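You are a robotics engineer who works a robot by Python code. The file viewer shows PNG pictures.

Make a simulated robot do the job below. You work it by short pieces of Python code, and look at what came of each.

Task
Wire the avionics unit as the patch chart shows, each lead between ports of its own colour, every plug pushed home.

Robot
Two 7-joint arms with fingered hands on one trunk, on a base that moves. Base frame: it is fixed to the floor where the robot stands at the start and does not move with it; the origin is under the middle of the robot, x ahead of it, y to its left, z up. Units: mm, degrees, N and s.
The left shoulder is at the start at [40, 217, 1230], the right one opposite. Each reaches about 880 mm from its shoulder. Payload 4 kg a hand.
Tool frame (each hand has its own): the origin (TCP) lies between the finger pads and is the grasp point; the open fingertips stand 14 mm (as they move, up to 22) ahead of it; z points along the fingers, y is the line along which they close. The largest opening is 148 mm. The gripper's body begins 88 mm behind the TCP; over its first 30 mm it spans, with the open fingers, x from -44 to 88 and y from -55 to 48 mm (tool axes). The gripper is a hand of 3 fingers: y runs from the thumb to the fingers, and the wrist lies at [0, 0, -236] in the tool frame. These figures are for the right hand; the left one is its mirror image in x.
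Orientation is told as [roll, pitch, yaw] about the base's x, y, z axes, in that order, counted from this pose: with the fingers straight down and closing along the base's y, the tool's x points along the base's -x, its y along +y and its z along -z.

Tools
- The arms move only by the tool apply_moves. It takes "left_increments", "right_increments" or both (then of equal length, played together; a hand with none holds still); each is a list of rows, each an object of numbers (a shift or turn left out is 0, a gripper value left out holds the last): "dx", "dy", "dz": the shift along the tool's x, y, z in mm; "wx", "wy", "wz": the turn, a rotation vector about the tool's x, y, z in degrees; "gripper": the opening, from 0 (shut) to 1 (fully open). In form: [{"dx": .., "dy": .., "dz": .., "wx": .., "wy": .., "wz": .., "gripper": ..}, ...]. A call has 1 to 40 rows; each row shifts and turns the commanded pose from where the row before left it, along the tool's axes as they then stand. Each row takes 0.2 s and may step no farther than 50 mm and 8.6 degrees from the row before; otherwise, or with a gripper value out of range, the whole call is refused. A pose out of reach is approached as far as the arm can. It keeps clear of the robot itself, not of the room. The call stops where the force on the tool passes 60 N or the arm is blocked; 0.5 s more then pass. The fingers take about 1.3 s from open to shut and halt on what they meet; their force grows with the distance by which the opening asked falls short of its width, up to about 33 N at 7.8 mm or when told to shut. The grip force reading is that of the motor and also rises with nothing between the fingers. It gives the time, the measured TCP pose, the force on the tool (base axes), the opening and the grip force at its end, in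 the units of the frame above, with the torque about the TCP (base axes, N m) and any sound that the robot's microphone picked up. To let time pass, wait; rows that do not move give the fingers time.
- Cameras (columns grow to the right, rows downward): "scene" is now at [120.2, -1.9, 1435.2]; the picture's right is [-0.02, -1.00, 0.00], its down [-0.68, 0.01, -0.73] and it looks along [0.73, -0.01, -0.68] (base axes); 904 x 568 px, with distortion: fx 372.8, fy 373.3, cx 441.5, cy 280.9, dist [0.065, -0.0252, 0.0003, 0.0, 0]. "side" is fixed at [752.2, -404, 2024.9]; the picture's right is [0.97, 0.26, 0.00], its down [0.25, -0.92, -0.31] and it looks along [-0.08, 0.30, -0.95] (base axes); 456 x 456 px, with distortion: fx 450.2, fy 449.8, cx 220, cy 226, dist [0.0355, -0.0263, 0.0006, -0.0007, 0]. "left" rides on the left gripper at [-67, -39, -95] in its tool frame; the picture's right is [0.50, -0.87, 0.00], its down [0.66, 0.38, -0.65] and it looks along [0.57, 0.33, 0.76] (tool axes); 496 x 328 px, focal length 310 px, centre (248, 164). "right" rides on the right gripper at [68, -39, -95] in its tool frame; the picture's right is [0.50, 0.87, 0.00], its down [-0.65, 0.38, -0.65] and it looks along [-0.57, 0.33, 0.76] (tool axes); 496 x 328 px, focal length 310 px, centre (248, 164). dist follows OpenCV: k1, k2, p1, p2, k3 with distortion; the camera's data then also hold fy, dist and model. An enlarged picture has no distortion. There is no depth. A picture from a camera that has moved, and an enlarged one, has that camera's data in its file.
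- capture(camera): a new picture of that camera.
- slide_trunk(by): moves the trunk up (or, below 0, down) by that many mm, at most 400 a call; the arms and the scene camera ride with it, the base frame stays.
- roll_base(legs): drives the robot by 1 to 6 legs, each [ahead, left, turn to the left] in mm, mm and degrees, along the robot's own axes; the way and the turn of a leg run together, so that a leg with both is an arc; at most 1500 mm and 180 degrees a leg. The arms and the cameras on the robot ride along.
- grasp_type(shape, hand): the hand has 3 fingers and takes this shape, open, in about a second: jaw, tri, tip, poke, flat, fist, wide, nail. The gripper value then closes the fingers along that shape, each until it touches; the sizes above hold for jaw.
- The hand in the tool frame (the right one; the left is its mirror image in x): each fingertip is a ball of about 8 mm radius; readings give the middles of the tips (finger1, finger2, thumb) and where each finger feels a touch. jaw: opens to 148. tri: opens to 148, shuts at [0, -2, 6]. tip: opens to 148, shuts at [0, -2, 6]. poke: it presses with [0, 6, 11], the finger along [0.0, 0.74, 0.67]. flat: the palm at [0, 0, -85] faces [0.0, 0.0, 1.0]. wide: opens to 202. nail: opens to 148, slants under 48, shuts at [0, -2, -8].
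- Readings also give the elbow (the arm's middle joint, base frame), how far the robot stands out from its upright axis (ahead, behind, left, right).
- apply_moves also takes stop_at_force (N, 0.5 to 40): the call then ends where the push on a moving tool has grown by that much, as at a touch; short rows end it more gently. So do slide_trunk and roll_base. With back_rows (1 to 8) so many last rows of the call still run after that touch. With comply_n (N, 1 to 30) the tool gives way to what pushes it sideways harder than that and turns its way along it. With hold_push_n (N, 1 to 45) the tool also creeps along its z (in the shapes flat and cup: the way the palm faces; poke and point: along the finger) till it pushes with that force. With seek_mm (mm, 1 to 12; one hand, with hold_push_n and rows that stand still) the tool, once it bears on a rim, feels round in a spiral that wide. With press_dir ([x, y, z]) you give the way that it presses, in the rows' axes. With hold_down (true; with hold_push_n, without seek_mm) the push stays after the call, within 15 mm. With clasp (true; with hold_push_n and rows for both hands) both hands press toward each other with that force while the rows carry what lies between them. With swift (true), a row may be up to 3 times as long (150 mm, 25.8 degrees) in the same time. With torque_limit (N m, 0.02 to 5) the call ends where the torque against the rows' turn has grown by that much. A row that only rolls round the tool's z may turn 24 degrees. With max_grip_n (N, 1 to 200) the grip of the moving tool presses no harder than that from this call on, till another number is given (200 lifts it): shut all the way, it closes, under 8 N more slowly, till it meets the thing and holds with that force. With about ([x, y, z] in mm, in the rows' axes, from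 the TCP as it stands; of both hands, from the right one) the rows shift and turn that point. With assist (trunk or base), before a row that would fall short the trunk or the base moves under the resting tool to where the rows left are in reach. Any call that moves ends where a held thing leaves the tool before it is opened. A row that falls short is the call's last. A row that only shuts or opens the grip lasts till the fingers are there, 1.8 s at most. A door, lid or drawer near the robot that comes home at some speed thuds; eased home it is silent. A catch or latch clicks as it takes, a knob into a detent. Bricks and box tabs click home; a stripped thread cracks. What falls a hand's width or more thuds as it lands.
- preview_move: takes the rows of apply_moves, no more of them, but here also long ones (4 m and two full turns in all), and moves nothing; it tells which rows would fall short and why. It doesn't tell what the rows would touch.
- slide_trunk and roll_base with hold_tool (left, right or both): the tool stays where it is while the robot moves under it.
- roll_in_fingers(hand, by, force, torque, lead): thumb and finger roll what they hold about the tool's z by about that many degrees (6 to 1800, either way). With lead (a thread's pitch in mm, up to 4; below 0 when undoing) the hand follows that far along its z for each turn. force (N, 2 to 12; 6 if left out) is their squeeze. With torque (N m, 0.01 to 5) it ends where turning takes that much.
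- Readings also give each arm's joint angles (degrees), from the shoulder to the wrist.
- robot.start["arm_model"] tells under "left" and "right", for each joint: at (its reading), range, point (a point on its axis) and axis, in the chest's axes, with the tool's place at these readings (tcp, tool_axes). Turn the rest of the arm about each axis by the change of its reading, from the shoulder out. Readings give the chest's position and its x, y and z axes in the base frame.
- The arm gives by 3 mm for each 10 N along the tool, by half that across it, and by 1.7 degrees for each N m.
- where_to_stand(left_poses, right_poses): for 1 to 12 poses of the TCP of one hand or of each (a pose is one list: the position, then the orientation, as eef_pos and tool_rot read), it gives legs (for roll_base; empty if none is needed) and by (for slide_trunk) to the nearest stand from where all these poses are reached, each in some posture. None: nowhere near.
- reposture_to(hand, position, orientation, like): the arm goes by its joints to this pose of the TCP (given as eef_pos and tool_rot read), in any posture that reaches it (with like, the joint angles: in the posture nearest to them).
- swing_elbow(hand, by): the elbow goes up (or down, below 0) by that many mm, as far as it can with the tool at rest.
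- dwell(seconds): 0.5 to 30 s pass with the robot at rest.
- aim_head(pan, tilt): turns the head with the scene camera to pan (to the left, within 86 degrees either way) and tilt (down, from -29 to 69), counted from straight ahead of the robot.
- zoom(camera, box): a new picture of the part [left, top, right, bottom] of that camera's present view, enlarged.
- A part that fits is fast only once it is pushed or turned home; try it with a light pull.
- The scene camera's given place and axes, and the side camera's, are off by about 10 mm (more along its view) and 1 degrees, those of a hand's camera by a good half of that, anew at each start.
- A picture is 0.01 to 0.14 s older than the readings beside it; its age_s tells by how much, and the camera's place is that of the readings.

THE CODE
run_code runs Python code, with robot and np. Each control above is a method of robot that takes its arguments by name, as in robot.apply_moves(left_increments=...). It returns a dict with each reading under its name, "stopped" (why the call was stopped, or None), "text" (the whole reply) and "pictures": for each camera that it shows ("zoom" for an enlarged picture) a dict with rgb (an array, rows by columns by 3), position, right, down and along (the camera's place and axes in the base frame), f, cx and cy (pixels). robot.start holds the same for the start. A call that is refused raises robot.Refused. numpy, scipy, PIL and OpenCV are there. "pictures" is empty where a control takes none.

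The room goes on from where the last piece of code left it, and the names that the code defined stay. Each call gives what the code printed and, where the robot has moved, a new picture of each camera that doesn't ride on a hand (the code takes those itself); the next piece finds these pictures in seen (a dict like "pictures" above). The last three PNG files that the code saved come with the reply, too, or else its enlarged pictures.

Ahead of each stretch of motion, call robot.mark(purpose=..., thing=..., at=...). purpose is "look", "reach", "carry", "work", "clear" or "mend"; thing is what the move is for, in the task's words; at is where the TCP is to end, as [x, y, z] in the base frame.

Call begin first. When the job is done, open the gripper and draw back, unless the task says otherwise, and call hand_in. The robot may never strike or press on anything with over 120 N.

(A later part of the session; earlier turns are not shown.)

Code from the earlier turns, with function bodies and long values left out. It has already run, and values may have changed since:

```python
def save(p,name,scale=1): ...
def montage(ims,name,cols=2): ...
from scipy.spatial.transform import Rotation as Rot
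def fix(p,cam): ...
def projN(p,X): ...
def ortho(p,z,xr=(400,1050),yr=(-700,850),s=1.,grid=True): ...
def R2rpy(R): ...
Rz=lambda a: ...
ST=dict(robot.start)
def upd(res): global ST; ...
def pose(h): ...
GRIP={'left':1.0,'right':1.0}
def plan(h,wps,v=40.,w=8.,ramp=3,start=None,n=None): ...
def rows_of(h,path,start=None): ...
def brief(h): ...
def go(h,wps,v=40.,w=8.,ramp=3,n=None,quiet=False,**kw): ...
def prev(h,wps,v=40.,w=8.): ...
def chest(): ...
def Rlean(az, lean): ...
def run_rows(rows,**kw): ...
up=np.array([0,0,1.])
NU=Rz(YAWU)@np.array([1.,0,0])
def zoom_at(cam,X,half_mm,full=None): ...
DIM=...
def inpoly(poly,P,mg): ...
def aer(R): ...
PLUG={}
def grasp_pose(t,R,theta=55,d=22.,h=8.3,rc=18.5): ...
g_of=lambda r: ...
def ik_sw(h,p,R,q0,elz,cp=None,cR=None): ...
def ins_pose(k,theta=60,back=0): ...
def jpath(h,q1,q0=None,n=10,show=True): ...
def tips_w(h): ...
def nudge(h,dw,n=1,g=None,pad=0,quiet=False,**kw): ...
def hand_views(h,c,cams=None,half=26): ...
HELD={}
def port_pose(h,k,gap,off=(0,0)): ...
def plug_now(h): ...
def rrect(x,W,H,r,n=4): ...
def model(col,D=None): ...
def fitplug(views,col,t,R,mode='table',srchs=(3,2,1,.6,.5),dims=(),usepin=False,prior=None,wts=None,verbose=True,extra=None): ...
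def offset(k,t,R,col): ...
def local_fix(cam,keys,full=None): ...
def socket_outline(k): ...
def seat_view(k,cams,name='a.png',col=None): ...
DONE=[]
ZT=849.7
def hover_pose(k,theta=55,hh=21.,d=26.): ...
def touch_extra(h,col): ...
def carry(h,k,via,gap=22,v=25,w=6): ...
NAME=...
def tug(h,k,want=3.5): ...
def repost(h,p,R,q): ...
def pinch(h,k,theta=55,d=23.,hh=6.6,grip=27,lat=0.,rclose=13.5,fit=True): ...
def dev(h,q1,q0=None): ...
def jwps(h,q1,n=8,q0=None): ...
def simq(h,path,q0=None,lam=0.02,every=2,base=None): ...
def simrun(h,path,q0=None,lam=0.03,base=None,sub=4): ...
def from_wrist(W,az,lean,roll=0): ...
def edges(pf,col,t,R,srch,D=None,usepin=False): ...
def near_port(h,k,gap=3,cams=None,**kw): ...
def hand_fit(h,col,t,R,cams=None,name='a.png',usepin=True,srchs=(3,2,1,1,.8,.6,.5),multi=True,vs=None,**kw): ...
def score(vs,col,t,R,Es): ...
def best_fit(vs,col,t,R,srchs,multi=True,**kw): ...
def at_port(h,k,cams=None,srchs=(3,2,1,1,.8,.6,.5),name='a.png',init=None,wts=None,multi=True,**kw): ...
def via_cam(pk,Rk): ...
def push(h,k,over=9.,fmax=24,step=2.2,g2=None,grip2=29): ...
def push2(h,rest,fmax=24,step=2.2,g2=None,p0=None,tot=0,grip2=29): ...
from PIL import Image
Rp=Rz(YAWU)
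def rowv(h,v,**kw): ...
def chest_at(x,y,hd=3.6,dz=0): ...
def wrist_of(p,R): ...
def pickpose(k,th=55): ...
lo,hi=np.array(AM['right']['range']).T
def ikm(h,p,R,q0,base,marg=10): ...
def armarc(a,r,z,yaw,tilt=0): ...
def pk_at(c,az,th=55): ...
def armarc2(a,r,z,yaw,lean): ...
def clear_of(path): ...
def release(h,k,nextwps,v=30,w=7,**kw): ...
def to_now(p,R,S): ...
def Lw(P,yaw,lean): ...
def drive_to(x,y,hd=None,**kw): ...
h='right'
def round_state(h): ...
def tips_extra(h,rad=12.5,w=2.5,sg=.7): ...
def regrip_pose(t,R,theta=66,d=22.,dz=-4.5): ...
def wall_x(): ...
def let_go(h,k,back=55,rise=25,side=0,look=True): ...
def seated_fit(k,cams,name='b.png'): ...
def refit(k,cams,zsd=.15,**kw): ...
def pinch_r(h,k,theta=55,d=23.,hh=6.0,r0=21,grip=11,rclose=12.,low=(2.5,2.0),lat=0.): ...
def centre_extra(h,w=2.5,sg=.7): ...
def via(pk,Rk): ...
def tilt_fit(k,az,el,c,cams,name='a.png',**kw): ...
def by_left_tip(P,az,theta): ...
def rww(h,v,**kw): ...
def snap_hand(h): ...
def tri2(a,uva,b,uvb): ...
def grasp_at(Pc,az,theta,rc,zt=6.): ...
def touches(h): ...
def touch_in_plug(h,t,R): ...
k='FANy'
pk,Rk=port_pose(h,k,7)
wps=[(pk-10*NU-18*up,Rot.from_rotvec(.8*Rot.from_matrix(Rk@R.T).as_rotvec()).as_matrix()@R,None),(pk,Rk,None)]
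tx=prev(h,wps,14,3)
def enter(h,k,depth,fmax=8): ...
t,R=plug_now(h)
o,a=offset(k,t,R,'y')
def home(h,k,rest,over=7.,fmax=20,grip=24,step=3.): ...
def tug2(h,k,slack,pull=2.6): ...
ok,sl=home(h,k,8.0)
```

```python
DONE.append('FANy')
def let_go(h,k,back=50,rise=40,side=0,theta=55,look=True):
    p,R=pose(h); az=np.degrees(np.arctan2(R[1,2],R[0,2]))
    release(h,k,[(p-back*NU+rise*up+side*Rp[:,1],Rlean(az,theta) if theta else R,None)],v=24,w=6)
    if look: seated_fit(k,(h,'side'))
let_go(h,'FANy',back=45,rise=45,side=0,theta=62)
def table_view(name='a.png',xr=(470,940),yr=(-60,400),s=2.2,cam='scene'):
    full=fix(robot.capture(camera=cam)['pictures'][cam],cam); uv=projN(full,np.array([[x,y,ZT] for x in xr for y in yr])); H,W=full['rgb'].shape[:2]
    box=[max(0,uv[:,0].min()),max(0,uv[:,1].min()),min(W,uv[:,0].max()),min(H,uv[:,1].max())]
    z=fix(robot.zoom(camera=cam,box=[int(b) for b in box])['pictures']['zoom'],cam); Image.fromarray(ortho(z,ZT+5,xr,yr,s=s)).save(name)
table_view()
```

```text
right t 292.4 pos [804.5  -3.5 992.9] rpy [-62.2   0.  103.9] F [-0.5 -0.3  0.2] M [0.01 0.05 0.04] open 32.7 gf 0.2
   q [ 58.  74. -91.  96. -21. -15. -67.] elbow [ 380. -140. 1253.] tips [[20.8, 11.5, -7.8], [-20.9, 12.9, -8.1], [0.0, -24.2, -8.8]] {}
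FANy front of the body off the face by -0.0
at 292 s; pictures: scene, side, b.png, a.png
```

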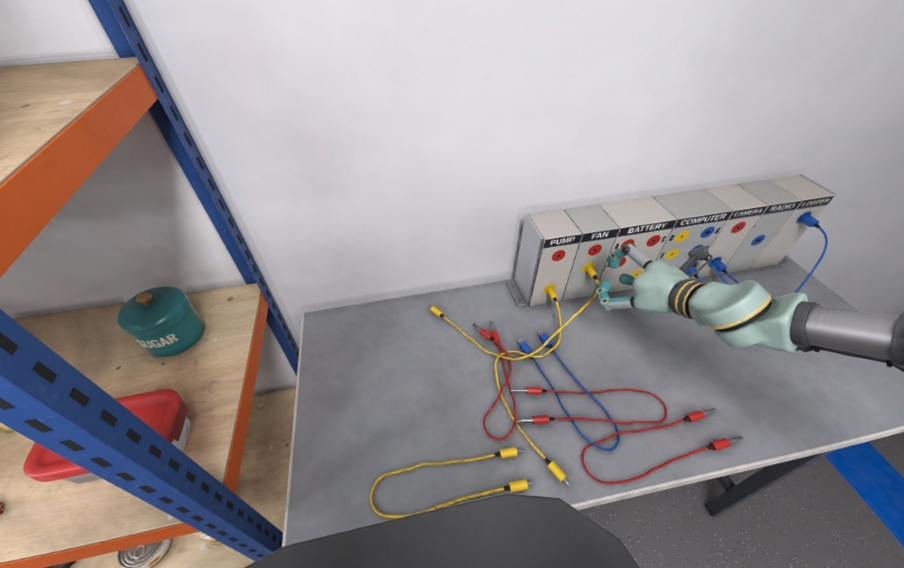

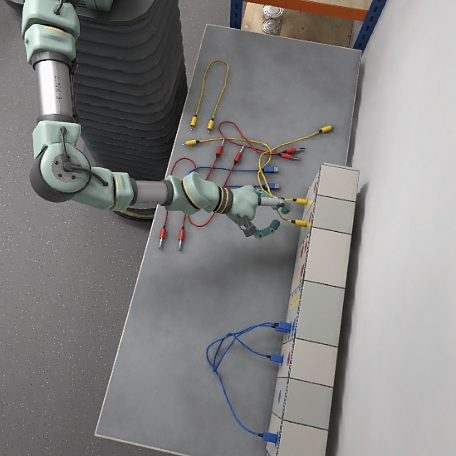

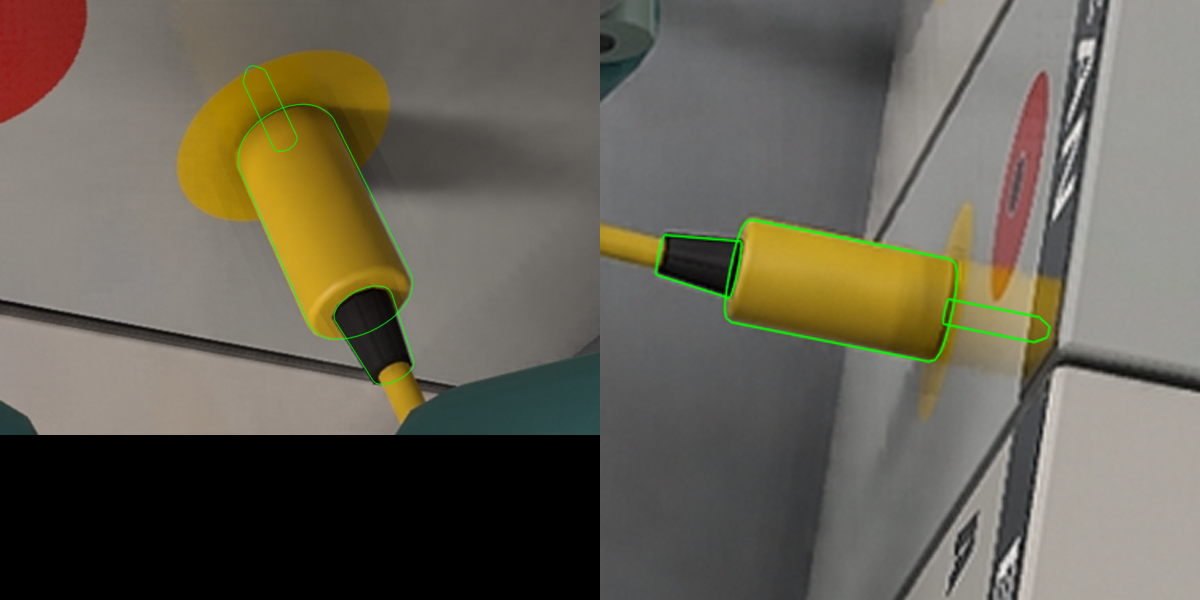

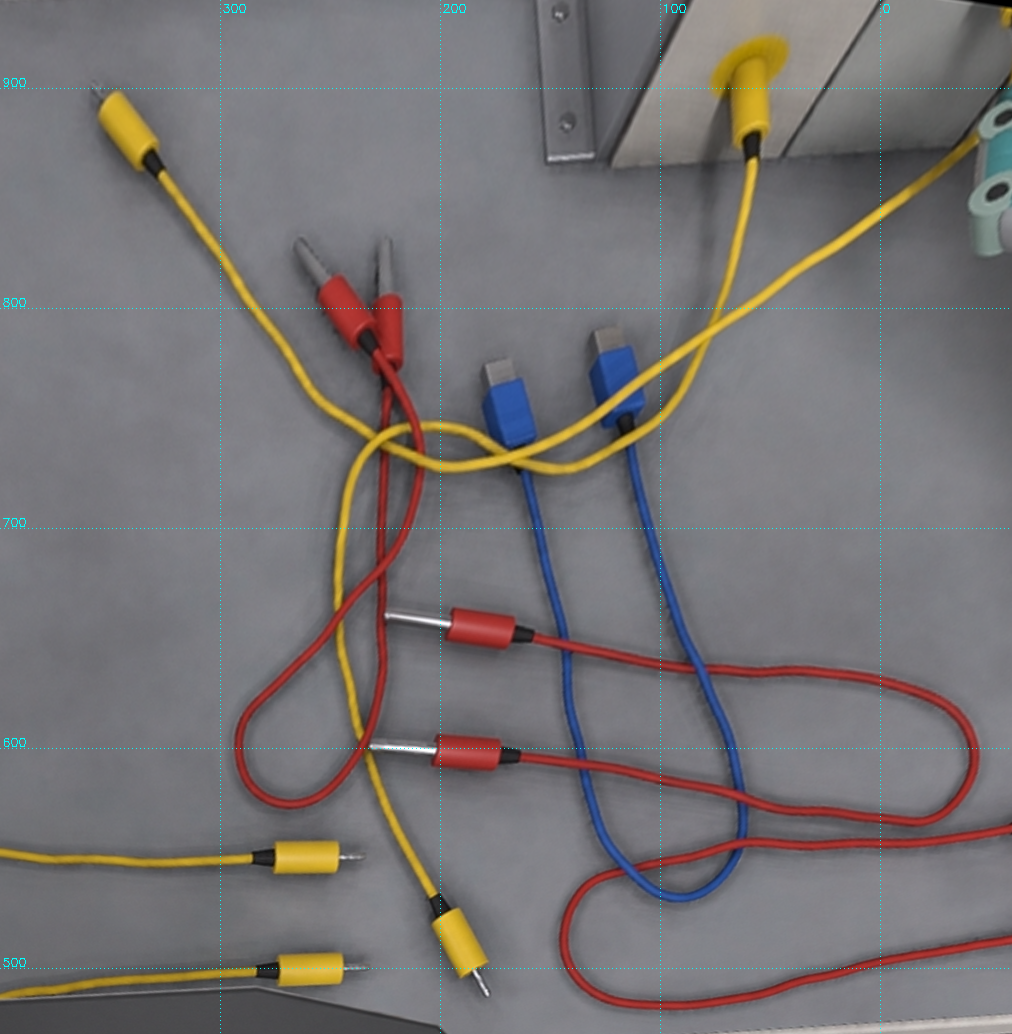

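```python
t,R=tilt_fit('R1b',38,-12,(797,244,ZT+10),('scene','side'),name='b.png')
ta,Ra=tilt_fit('R1a',0,0,(787,224,ZT+7),('scene','side'),name=None)
ims=[zoom_at(c,np.array([775,225,860.]),50)['rgb'] for c in ('side','scene','right')] if False else [zoom_at(c,np.array([775,225,860.]),50)['rgb'] for c in ('side','scene')]
Image.fromarray(np.hstack([np.array(Image.fromarray(i).resize((900,int(900*i.shape[0]/i.shape[1]))).crop((0,0,900,800))) for i in ims])).save('a.png')
print('relief end',t-38*R[:,0],'rear',t-28*R[:,0])
```

```text
fit t [806.22 250.29 856.89] az/el/roll [ 29.62 -11.76  -1.73] n [(115, 64, 21), (89, 50, 21)] rms 0.39 sd [0.12 0.06 0.08 0.01 0.28 0.17] {}
fit t [800.02 224.84 856.89] az/el/roll [ 0.87  0.38 -0.  ] n [(109, 60, 0), (87, 83, 9)] rms 0.32 sd [0.11 0.05 0.09 0.01 0.27 0.14] {}
relief end [773.883 231.906 864.634] rear [782.394 236.744 862.596]
at 292 s; pictures: b.png, a.png
```

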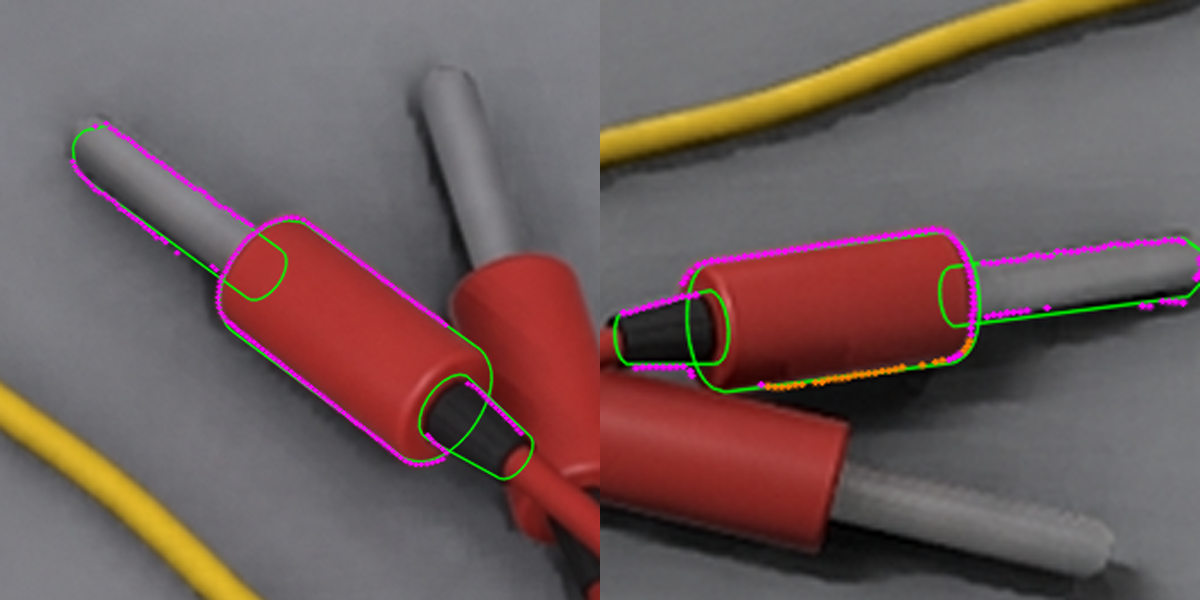

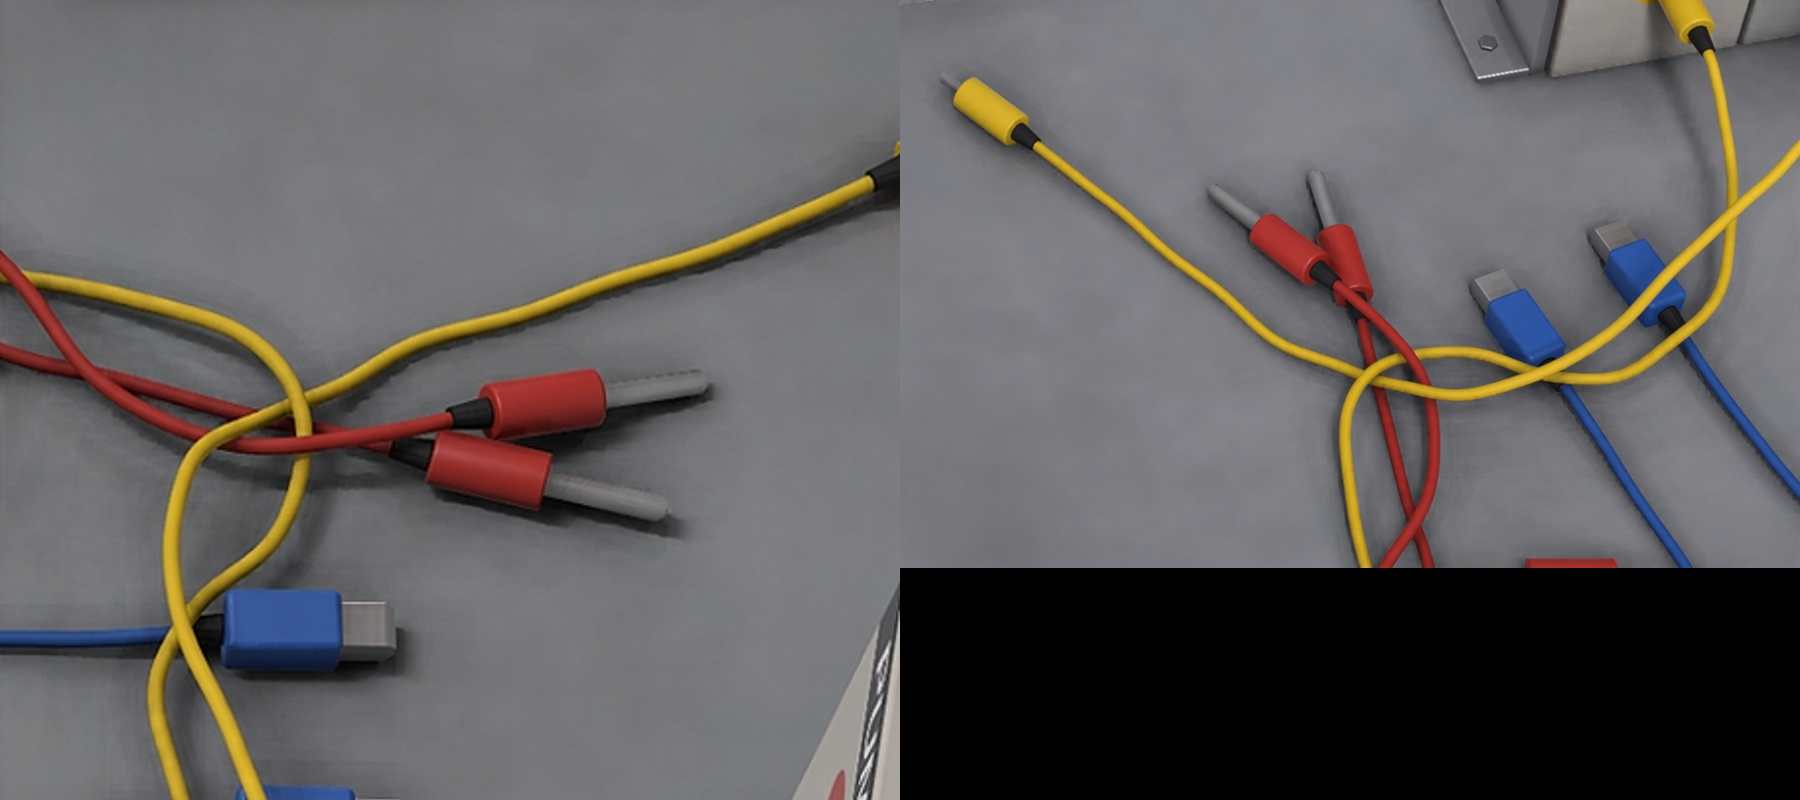

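```python
table_view('a.png',xr=(470,940),yr=(-60,400),s=2.2,cam='scene')
table_view('b.png',xr=(470,940),yr=(-60,400),s=2.2,cam='side')
save(robot.capture(camera='scene')['pictures']['scene'],'c.png',1.5)
```

```text
at 292 s; pictures: a.png, b.png, c.png
```

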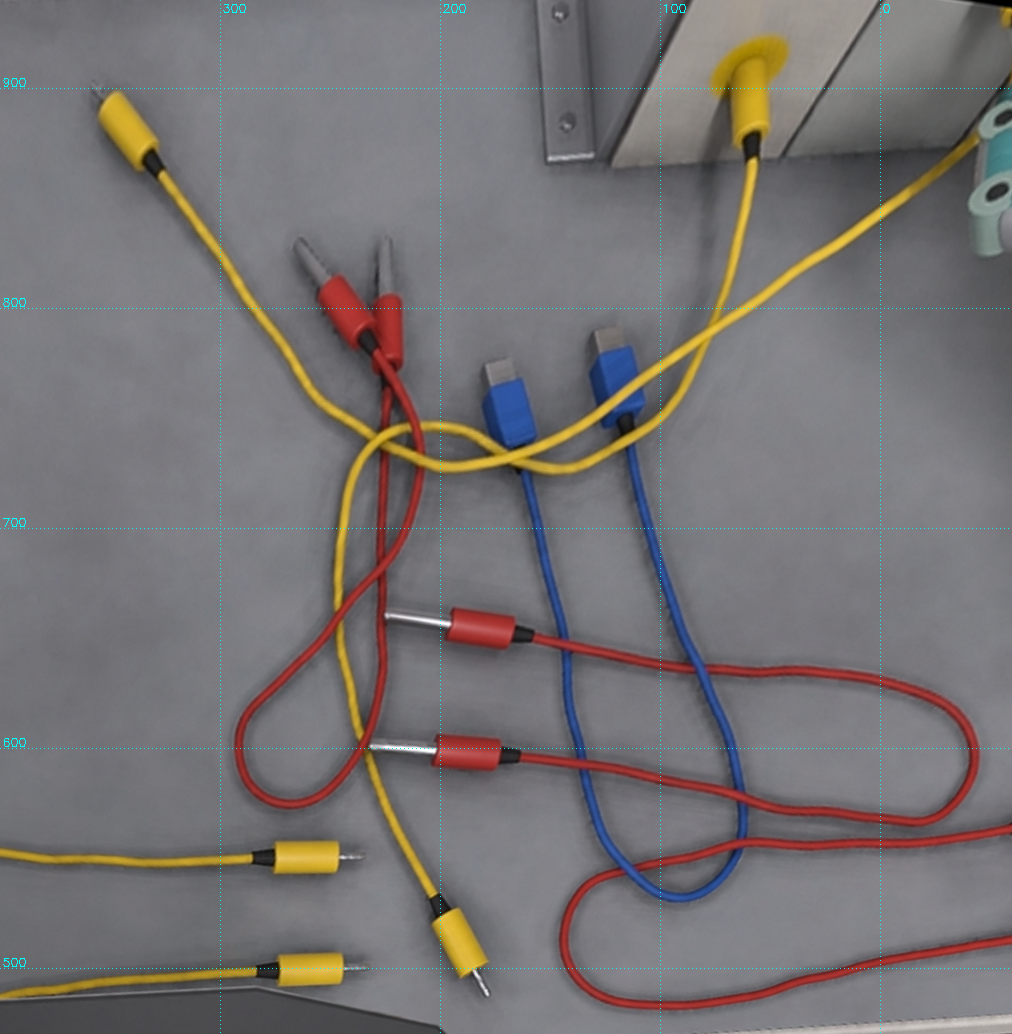

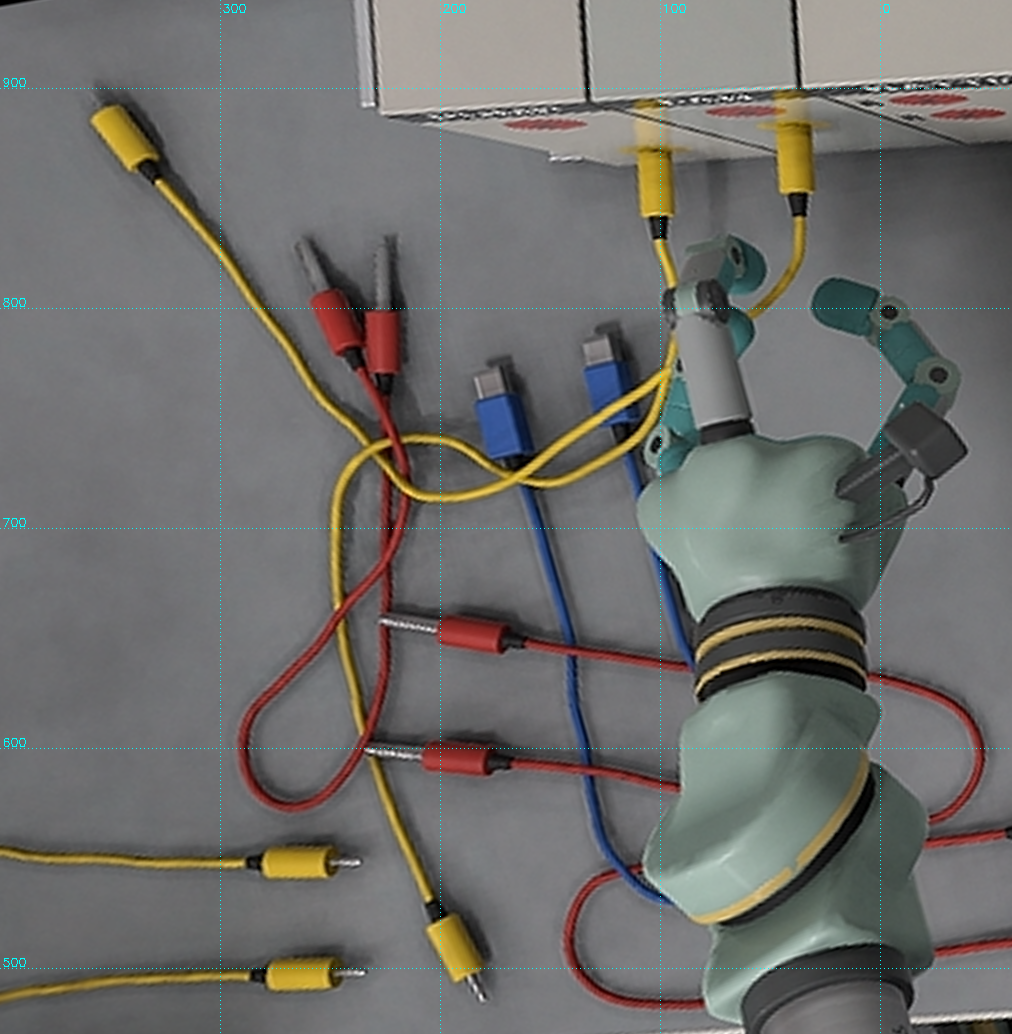

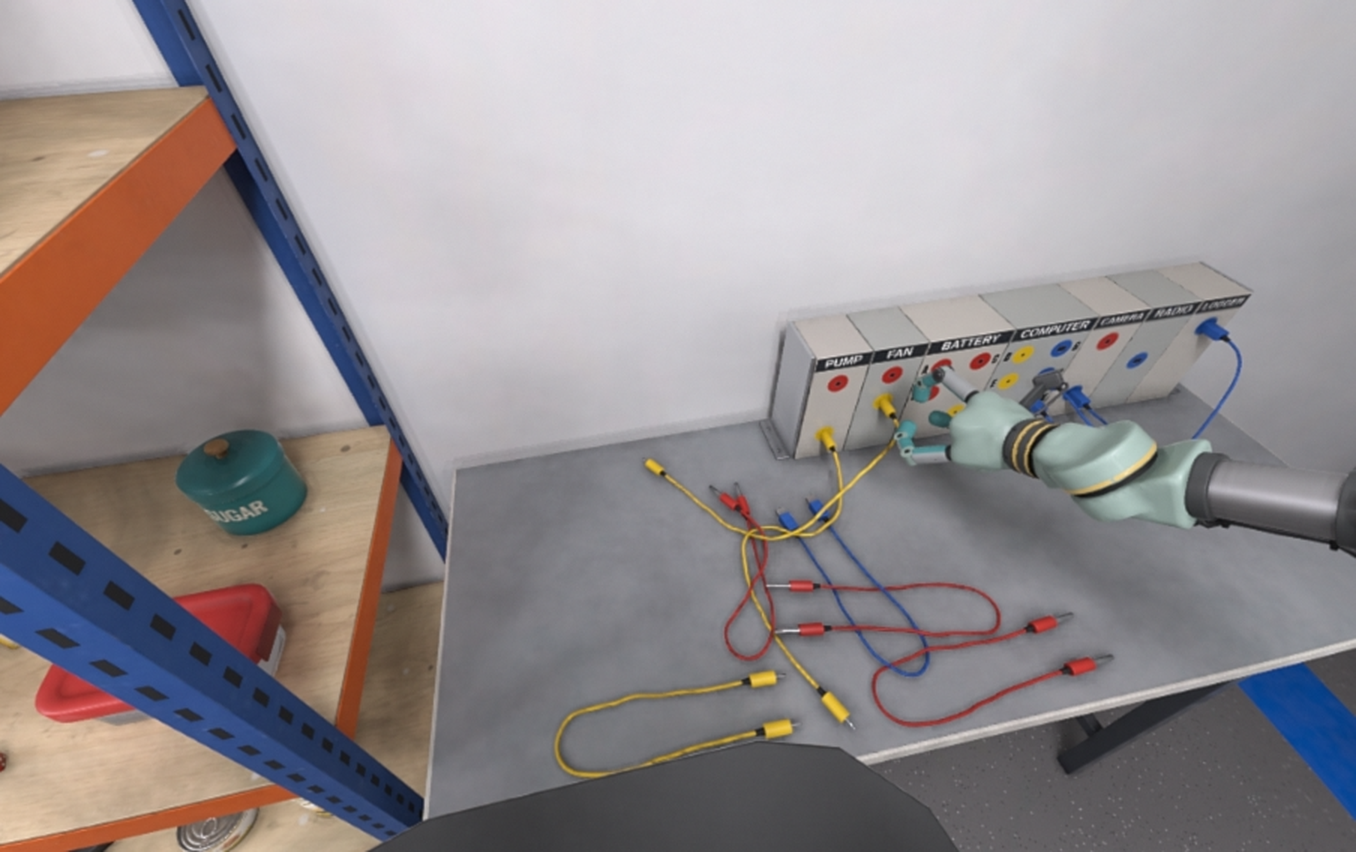

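```python
a=zoom_at('scene',[745,210,860],60); b=zoom_at('side',[745,210,860],70); c=zoom_at('scene',[790,235,860],35)
montage([a,b],'a.png',2); save(c,'b.png'); 
table_view('c.png',xr=(470,940),yr=(-400,140),s=1.9,cam='scene')
print(a['rgb'].shape,b['rgb'].shape)
print({k:(np.round(v[0],1).tolist(),aer(v[1]).round(1).tolist()) for k,v in PLUG.items()})
```

```text
(571, 904, 3) (456, 456, 3)
{'B3a': ([822.6, -402.8, 857.4], [33.6, 0.0, -0.0]), 'R3b': ([568.6, -96.2, 858.5], [-81.0, -0.0, -0.0]), 'Y1b': ([551.3, 246.8, 858.0], [-87.6, -0.0, -0.0]), 'B3b': ([862.6, -463.5, 857.0], [-27.0, 0.0, -0.0]), 'B2a': ([576.5, -339.8, 855.6], [85.3, -0.0, -0.0]), 'B2b': ([612.8, -315.8, 856.0], [-178.1, 0.0, 0.0]), 'B2b_skew': ([612.9, -313.3, 856.6], [176.0, -0.0, 0.0]), 'Y1a': ([499.3, 244.7, 858.2], [-87.6, -0.0, 0.0]), 'Y2b': ([649.7, 272.9, 858.5], [-106.5, -0.0, 0.0]), 'Y2a': ([597.0, 282.3, 858.0], [-103.6, 0.0, 0.0]), 'Y3a': ([814.6, -22.0, 856.9], [-52.4, -1.5, -0.2]), 'Y3b': ([912.4, 355.9, 857.6], [-35.0, 0.0, -0.0]), 'R1a': ([800.0, 224.8, 856.9], [0.9, 0.4, -0.0]), 'R1b': ([806.2, 250.3, 856.9], [29.6, -11.8, -1.7]), 'R2a': ([598.8, 203.6, 858.4], [83.9, -0.0, 0.0]), 'R2b': ([655.0, 196.5, 858.1], [81.0, -0.0, 0.0])}
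at 292 s; pictures: a.png, b.png, c.png
```

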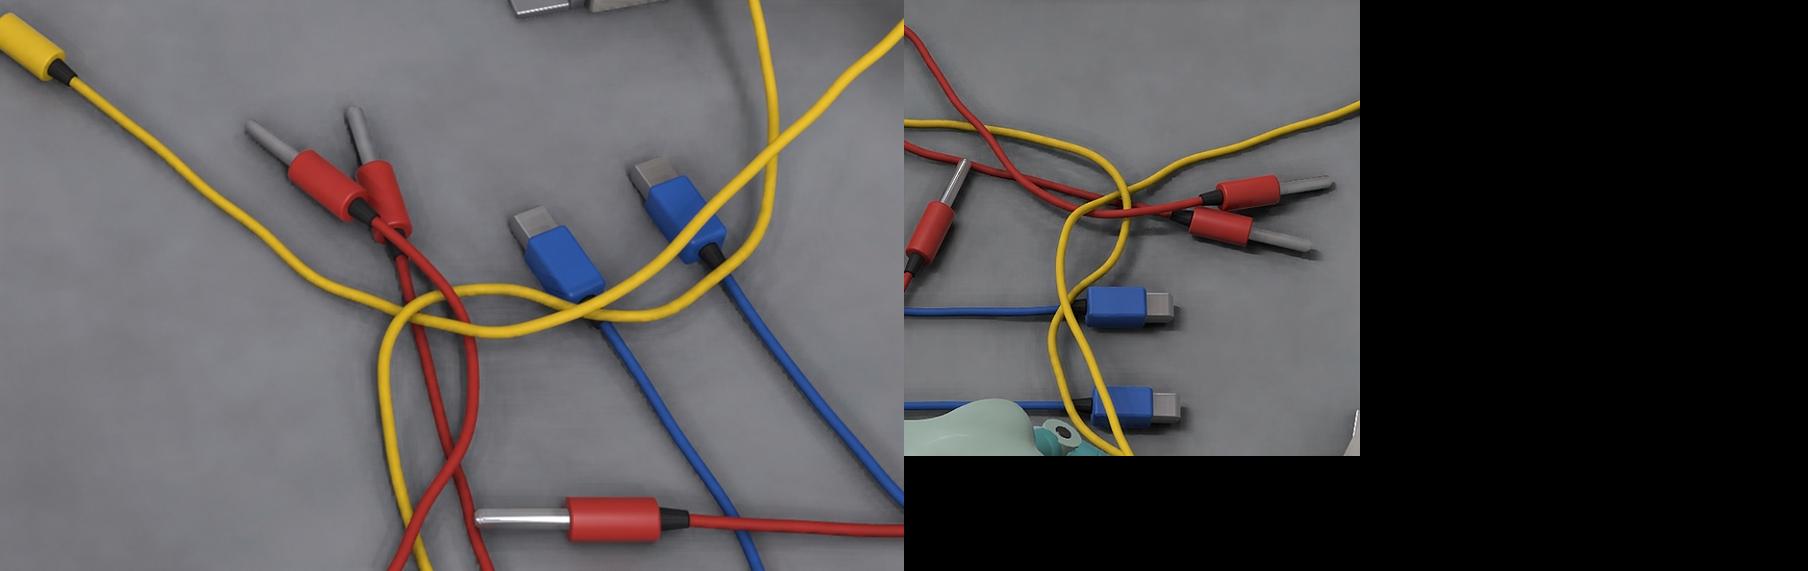

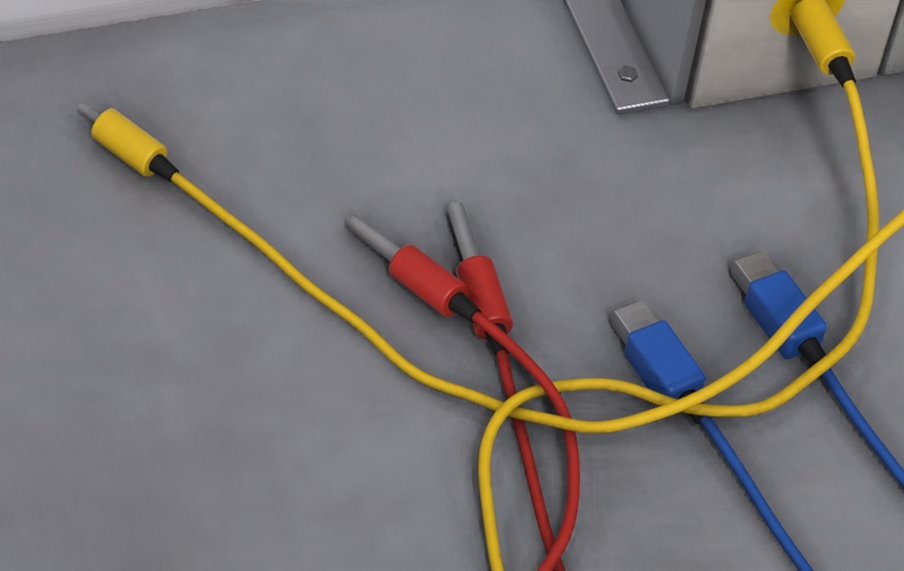

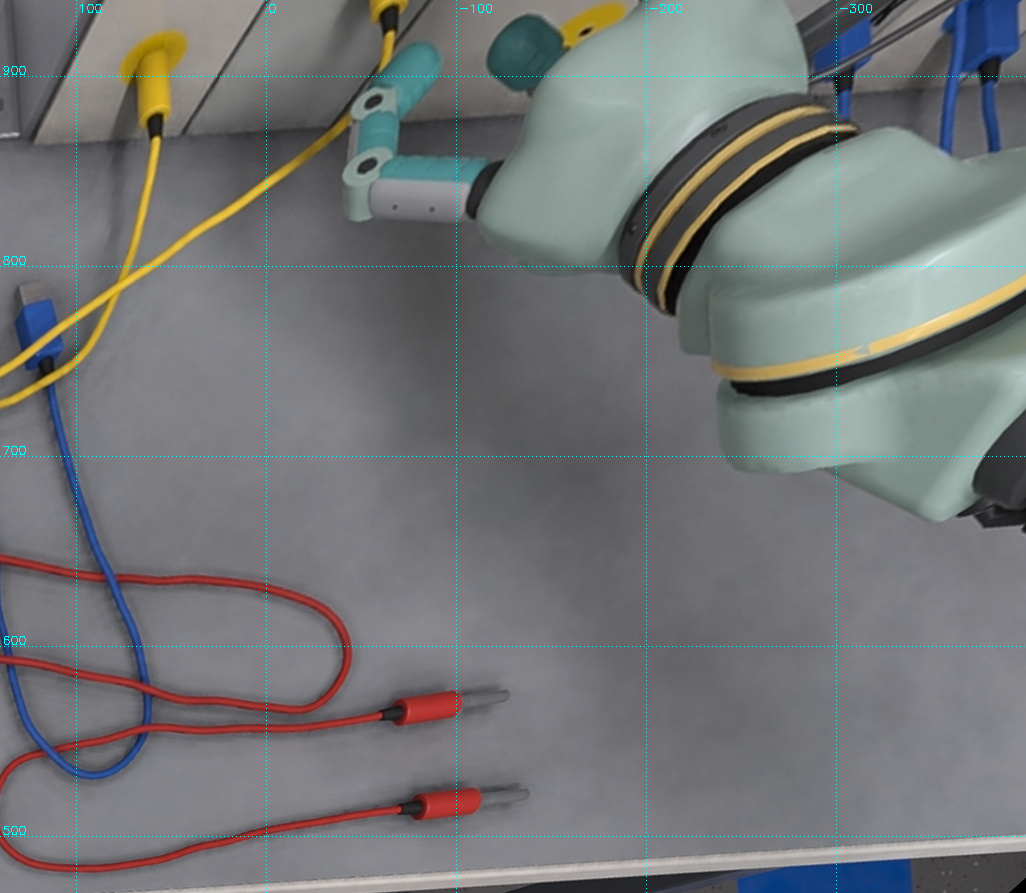

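```python
h='right'
t,R=PLUG['R1b']; Pc=t+12*R[:,0]; Pc[2]=ZT+8.6
gp,gR=grasp_at(Pc,30,25,20,6); print(gp.round(1))
hov=gp+np.array([-10,-7,42.])
wps=[(np.array([786,55,1002.]),Rlean(17,54),None),(np.array([795,180,965.]),Rlean(26,35),g_of(34)),(hov,gR,g_of(44))]
prev(h,wps)
Q,Er,El=simrun(h,plan(h,wps,40,8)); print(Q[::3].round(0),Er.max())
```

```text
[822.1 259.4 868. ]
10 rows: every row is in reach
right fingertips at the last pose, as now bent (base frame): [[811.0, 227.0, 912.0], [790.0, 263.0, 912.0], [829.0, 261.0, 927.0]]
[[  63.   74.  -97.   97.  -16.  -16.  -71.]
 [  93.   64. -129.  107.   26.  -27.  -94.]
 [ 101.   37. -145.   98.   51.  -23. -101.]
 [  97.   24. -147.   86.   76.  -19. -120.]] 23.361756346721776
at 292 s; pictures: scene, side
```

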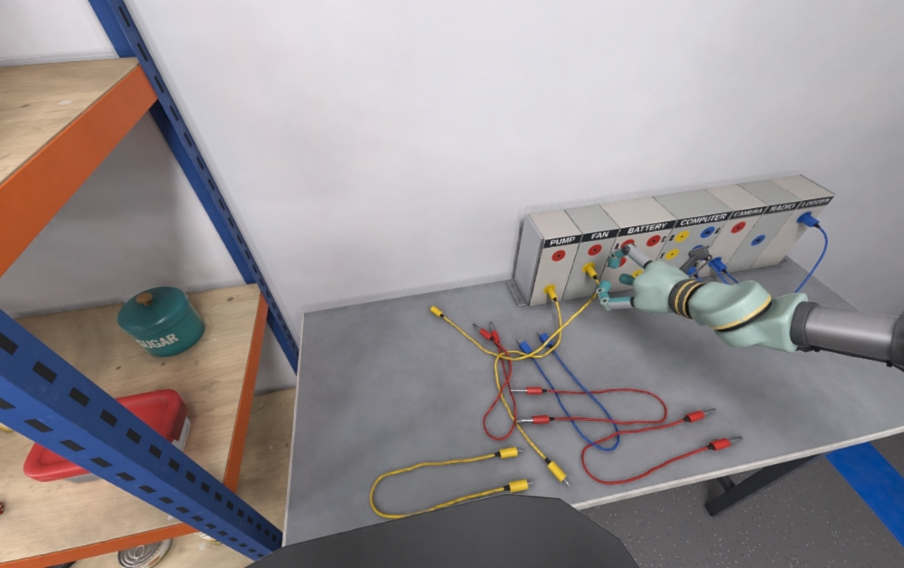

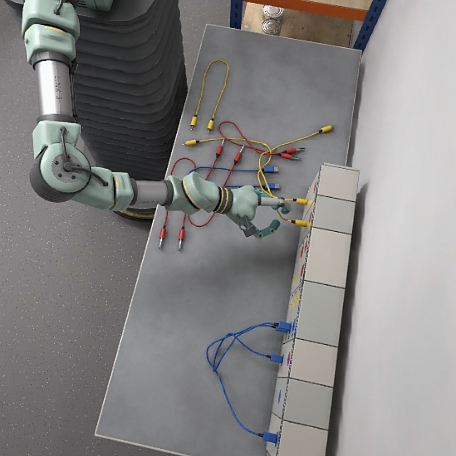

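```python
print(lo,hi)
g2,R2_=grasp_at([884,266,ZT+10],12,28,12,6)
g3,R3_=grasp_at([846,253,ZT+9],20,33,20,-8)
allw=wps+[(gp,gR,None),(g2,R2_,None),(g3+[0,0,30],R3_,None),(g3,R3_,None)]
pth=plan(h,allw,12,3); Q,Er,El=simrun(h,pth); 
for i in range(0,len(pth),3): print(pth[i][0].round(0),Q[i].round(0),Er[i].round(1),El[i].round(0))
prev(h,allw)
```

```text
[ -66.  -23. -147.    2. -164. -164. -172.] [170. 147. 147. 144. 164. 164. 172.]
[803.  -1. 994.] [ 59.  74. -93.  95. -19. -15. -69.] 0.0 [ 382. -137. 1255.]
[ 792.   25. 1000.] [  73.   74. -108.  101.   -3.  -19.  -79.] 0.0 [ 392. -137. 1276.]
[ 786.   60. 1002.] [  85.   70. -120.  106.   13.  -24.  -89.] 0.0 [ 414. -129. 1297.]
[787.  95. 997.] [  93.   65. -128.  107.   25.  -27.  -94.] 0.0 [ 447. -112. 1315.]
[790. 129. 987.] [  98.   57. -134.  106.   34.  -28.  -96.] 0.0 [ 483.  -86. 1332.]
[793. 161. 973.] [ 100.   49. -139.  103.   41.  -27.  -98.] 0.0 [ 519.  -51. 1346.]
[797. 193. 959.] [ 102.   40. -144.  100.   49.  -24. -100.] 0.0 [ 553.   -8. 1358.]
[802. 224. 941.] [ 102.   31. -147.   95.   60.  -20. -106.] 12.3 [ 581.   41. 1364.]
[810. 249. 918.] [  98.   25. -147.   88.   75.  -20. -119.] 4.2 [ 596.   75. 1347.]
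[816. 257. 884.] [  93.   23. -147.   82.   75.  -18. -121.] 0.0 [ 602.   90. 1317.]
[839. 262. 868.] [  90.   19. -147.   74.   83.  -17. -124.] 0.0 [ 607.  111. 1297.]
[869. 265. 868.] [  88.   16. -146.   67.   87.  -20. -119.] 0.0 [ 610.  131. 1286.]
[877. 264. 874.] [  88.   16. -146.   68.   73.  -21. -102.] 0.0 [ 610.  131. 1288.]
[858. 257. 878.] [  86.   24. -138.   76.   53.  -24.  -94.] 0.0 [ 598.   84. 1280.]
[858. 257. 857.] [  83.   23. -137.   73.   51.  -23.  -95.] 0.0 [ 596.   89. 1262.]
16 rows: every row is in reach
right fingertips at the last pose, as now bent (base frame): [[852.0, 233.0, 857.0], [838.0, 272.0, 857.0], [874.0, 263.0, 877.0]]
at 292 s; pictures: scene, side
```

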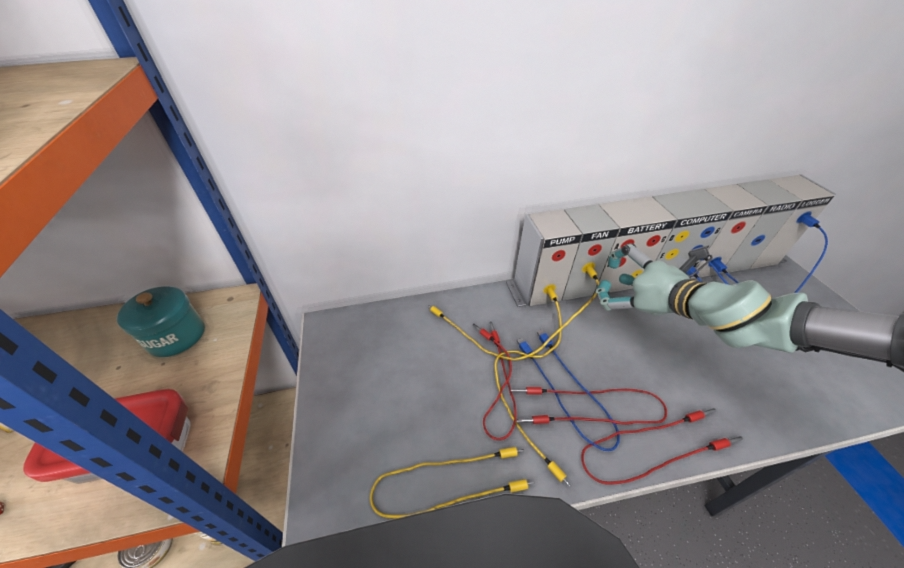

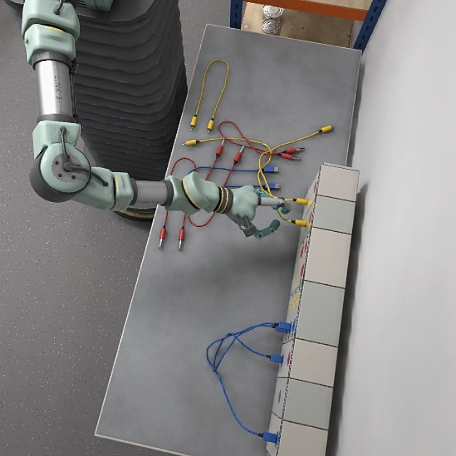

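```python
gp,gR=grasp_at(Pc,28,30,20,6); hov=gp+np.array([-12,-7,42.])
wps=[(np.array([786,55,1002.]),Rlean(17,54),None),(np.array([795,180,965.]),Rlean(25,38),g_of(44)),(hov,gR,g_of(60))]
robot.mark(purpose='reach',thing='red lead plug lying on the other one',at=gp.round().tolist())
go(h,wps,v=36,w=6,ramp=3)
res=upd(robot.grasp_type(shape='jaw',hand='right')); GRIP[h]=1.0; print(res['stopped']); brief(h)
tb,Rb=tilt_fit('R1b',29.6,-11,PLUG['R1b'][0]-14*PLUG['R1b'][1][:,0],('right','side'),name='a.png')
ta,Ra=tilt_fit('R1a',1,0,PLUG['R1a'][0]-14*PLUG['R1a'][1][:,0],('right','side'),name='b.png')
save(robot.capture(camera='right')['pictures']['right'],'c.png',2)
```

```text
right t 295.1 pos [809.9 252.8 910.1] rpy [-30.    0.1 117.9] F [-0.7 -0.2  0.3] M [ 0.02 -0.01 -0.03] open 100.6 gf 0.1
   q [  86.   36. -125.   92.   62.  -36. -112.] elbow [ 571.   19. 1283.] tips [[50.6, 29.8, 4.9], [-51.9, 29.9, 5.7], [-0.4, -60.0, 6.5]] {}
None
right t 296.0 pos [810.  252.9 910.4] rpy [-30.    0.1 117.9] F [-0.2  0.9  0.2] M [0.   0.01 0.  ] open 144.7 gf 0.0
   q [  86.   36. -125.   92.   62.  -36. -112.] elbow [ 571.   19. 1283.] tips [[71.2, 41.8, 6.0], [-70.2, 40.4, 6.5], [0.4, -81.0, 5.8]] {}
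fit t [805.82 250.42 856.71] az/el/roll [ 31.28 -12.98   0.35] n [(161, 72, 40), (60, 66, 0)] rms 0.45 sd [0.05 0.08 0.17 0.01 0.71 0.33] {}
fit t [799.99 224.76 856.86] az/el/roll [ 1.26 -0.68  0.  ] n [(132, 50, 18), (15, 80, 10)] rms 0.42 sd [0.08 0.05 0.2  0.01 0.74 0.2 ] {}
at 296 s; pictures: scene, side, a.png, b.png, c.png
```

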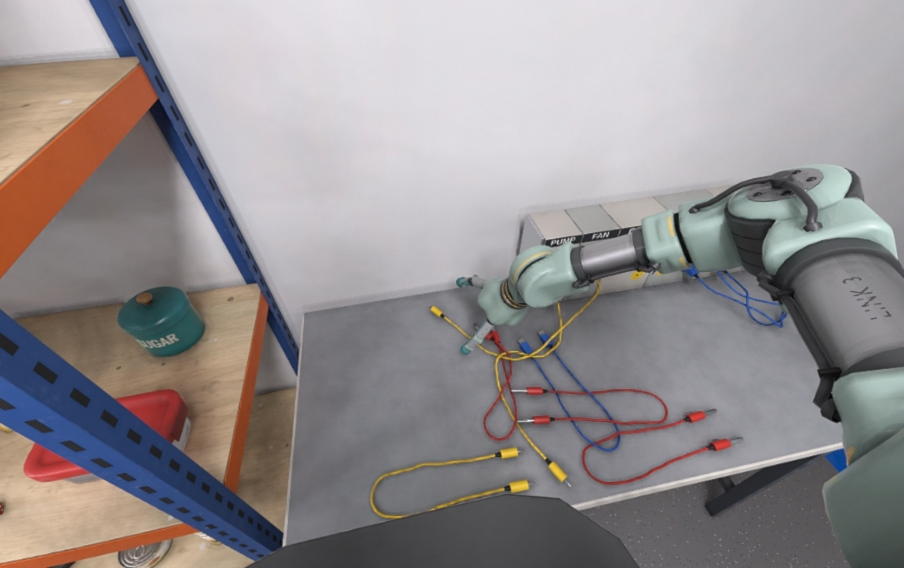

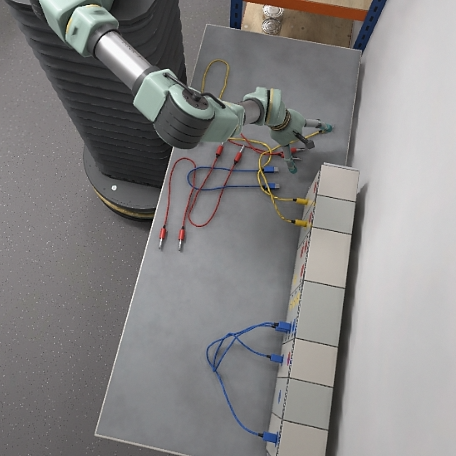

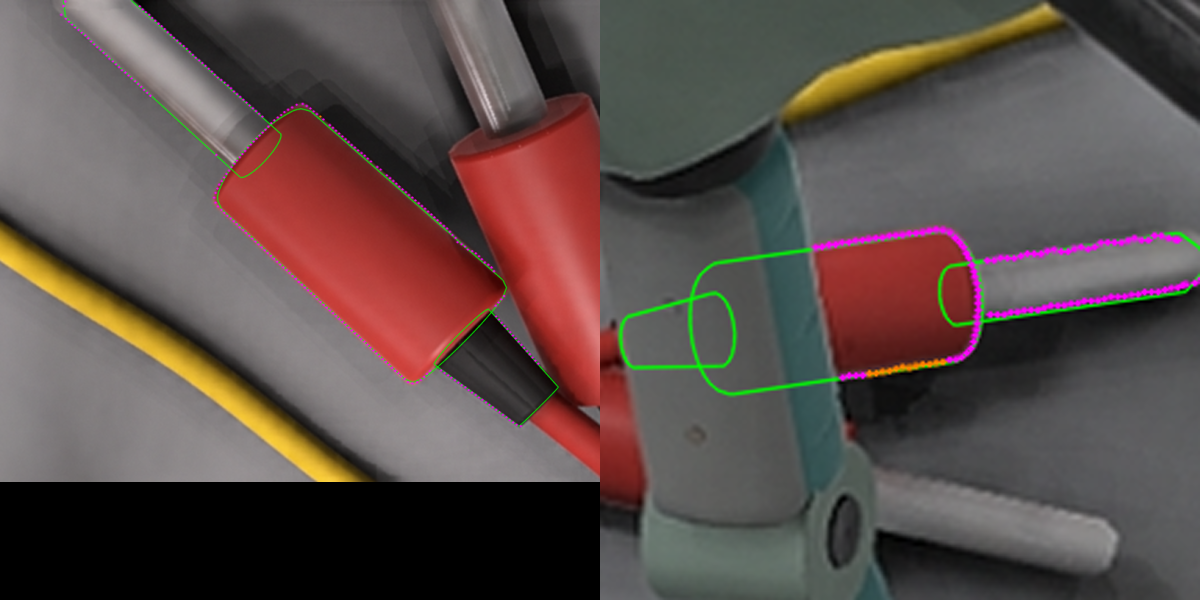

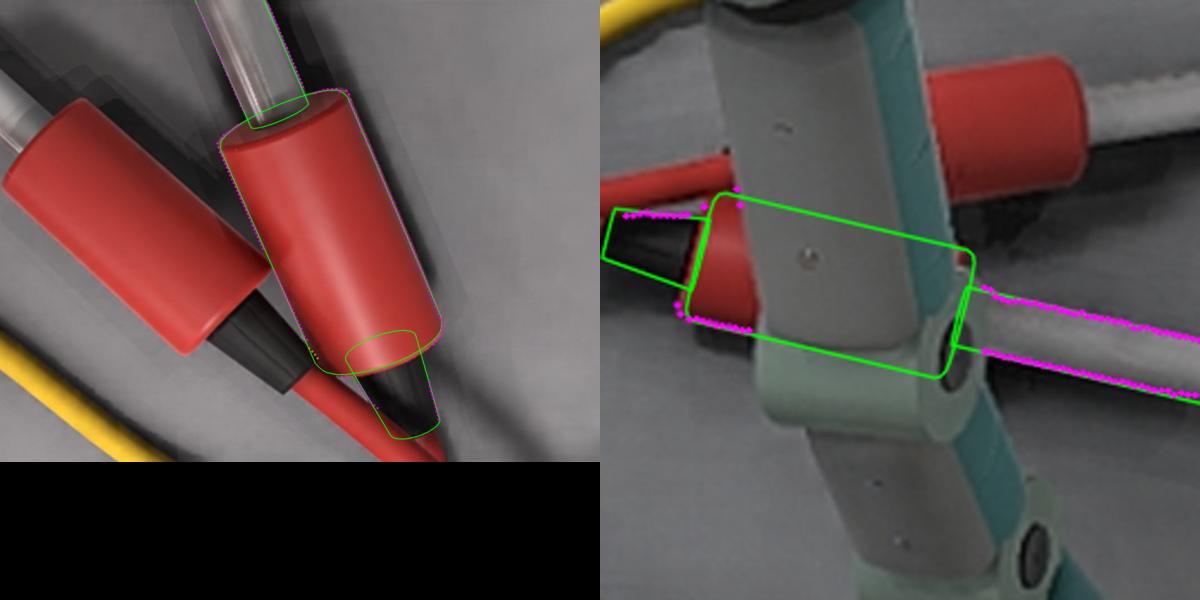

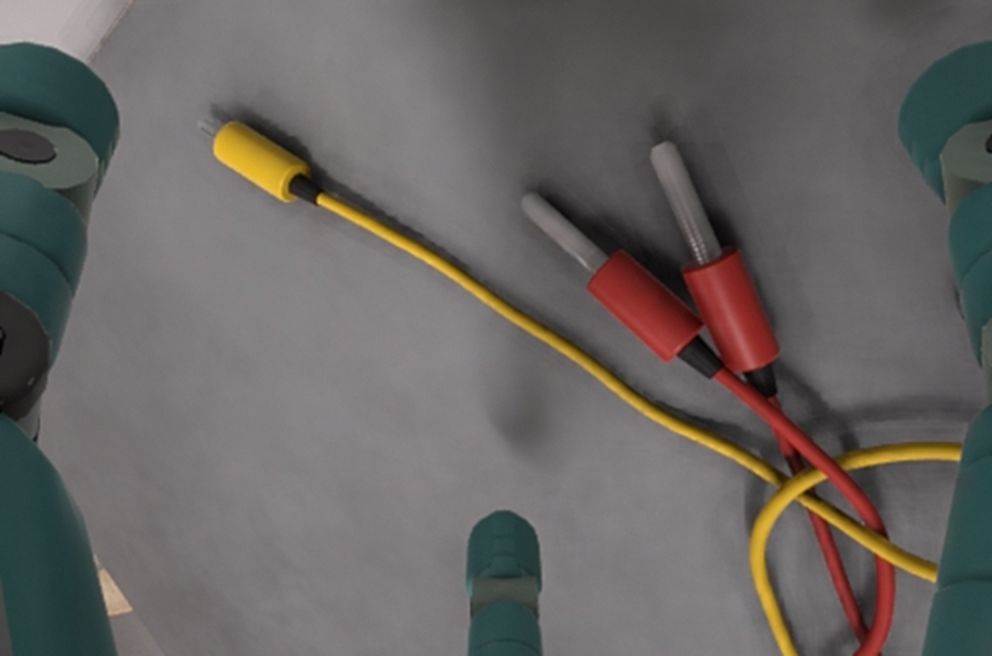

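```python
t,R=PLUG['R1b']; Pc=t+8.5*Rz(31)[:,0]; Pc[2]=ZT+8.4
gp,gR=grasp_at(Pc,35,22,13,6); print(gp.round(1))
robot.mark(purpose='reach',thing='pin of the red lead plug',at=gp.round().tolist())
path=plan(h,[(gp+[-1,-1,20],gR,None),(gp,gR,None)],v=7,w=2.5,ramp=2)
n=len(path); gs=np.interp(np.arange(n),[0,3,n-1],[g_of(45),g_of(18),g_of(18)])
path=[(p,R_,float(g)) for (p,R_,_),g in zip(path,gs)]; print(n)
run_rows({h:rows_of(h,path)},stop_at_force=8); brief(h); touches(h)
print(((tips_w(h)-t)@Rz(31)).round(1))
montage([robot.capture(camera='right')['pictures']['right'],zoom_at('side',Pc,50)],'a.png',2)
```

```text
[816.2 257.  866.1]
10
right t 298.8 pos [815.6 257.  866.3] rpy [-21.9  -0.1 124.8] F [ 0.4 -0.2  0.9] M [-0.01  0.01  0.  ] open 17.9 gf 0.1
   q [  82.   31. -124.   78.   87.  -36. -144.] elbow [ 584.   50. 1258.] tips [[8.3, 4.0, 2.9], [-8.2, 3.7, 2.8], [-0.5, -14.2, 3.4]] {'right_touch': [[2.5, 5.4, 6.9], [-2.3, 8.5, 5.9], None]}
  tip [8.3, 4.0, 2.9] h 12.4 touch offset ([-5.8, 1.4, 4.0], 'h', np.float64(8.2))
  tip [-8.2, 3.7, 2.8] h 12.6 touch offset ([5.9, 4.8, 3.1], 'h', np.float64(8.0))
  tip [-0.5, -14.2, 3.4] h 18.7 touch offset None
[[ 9.7 -7.8  5.4]
 [ 8.8  8.6  5.6]
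 [26.1  2.1 11.7]]
at 300 s; pictures: scene, side, a.png
```

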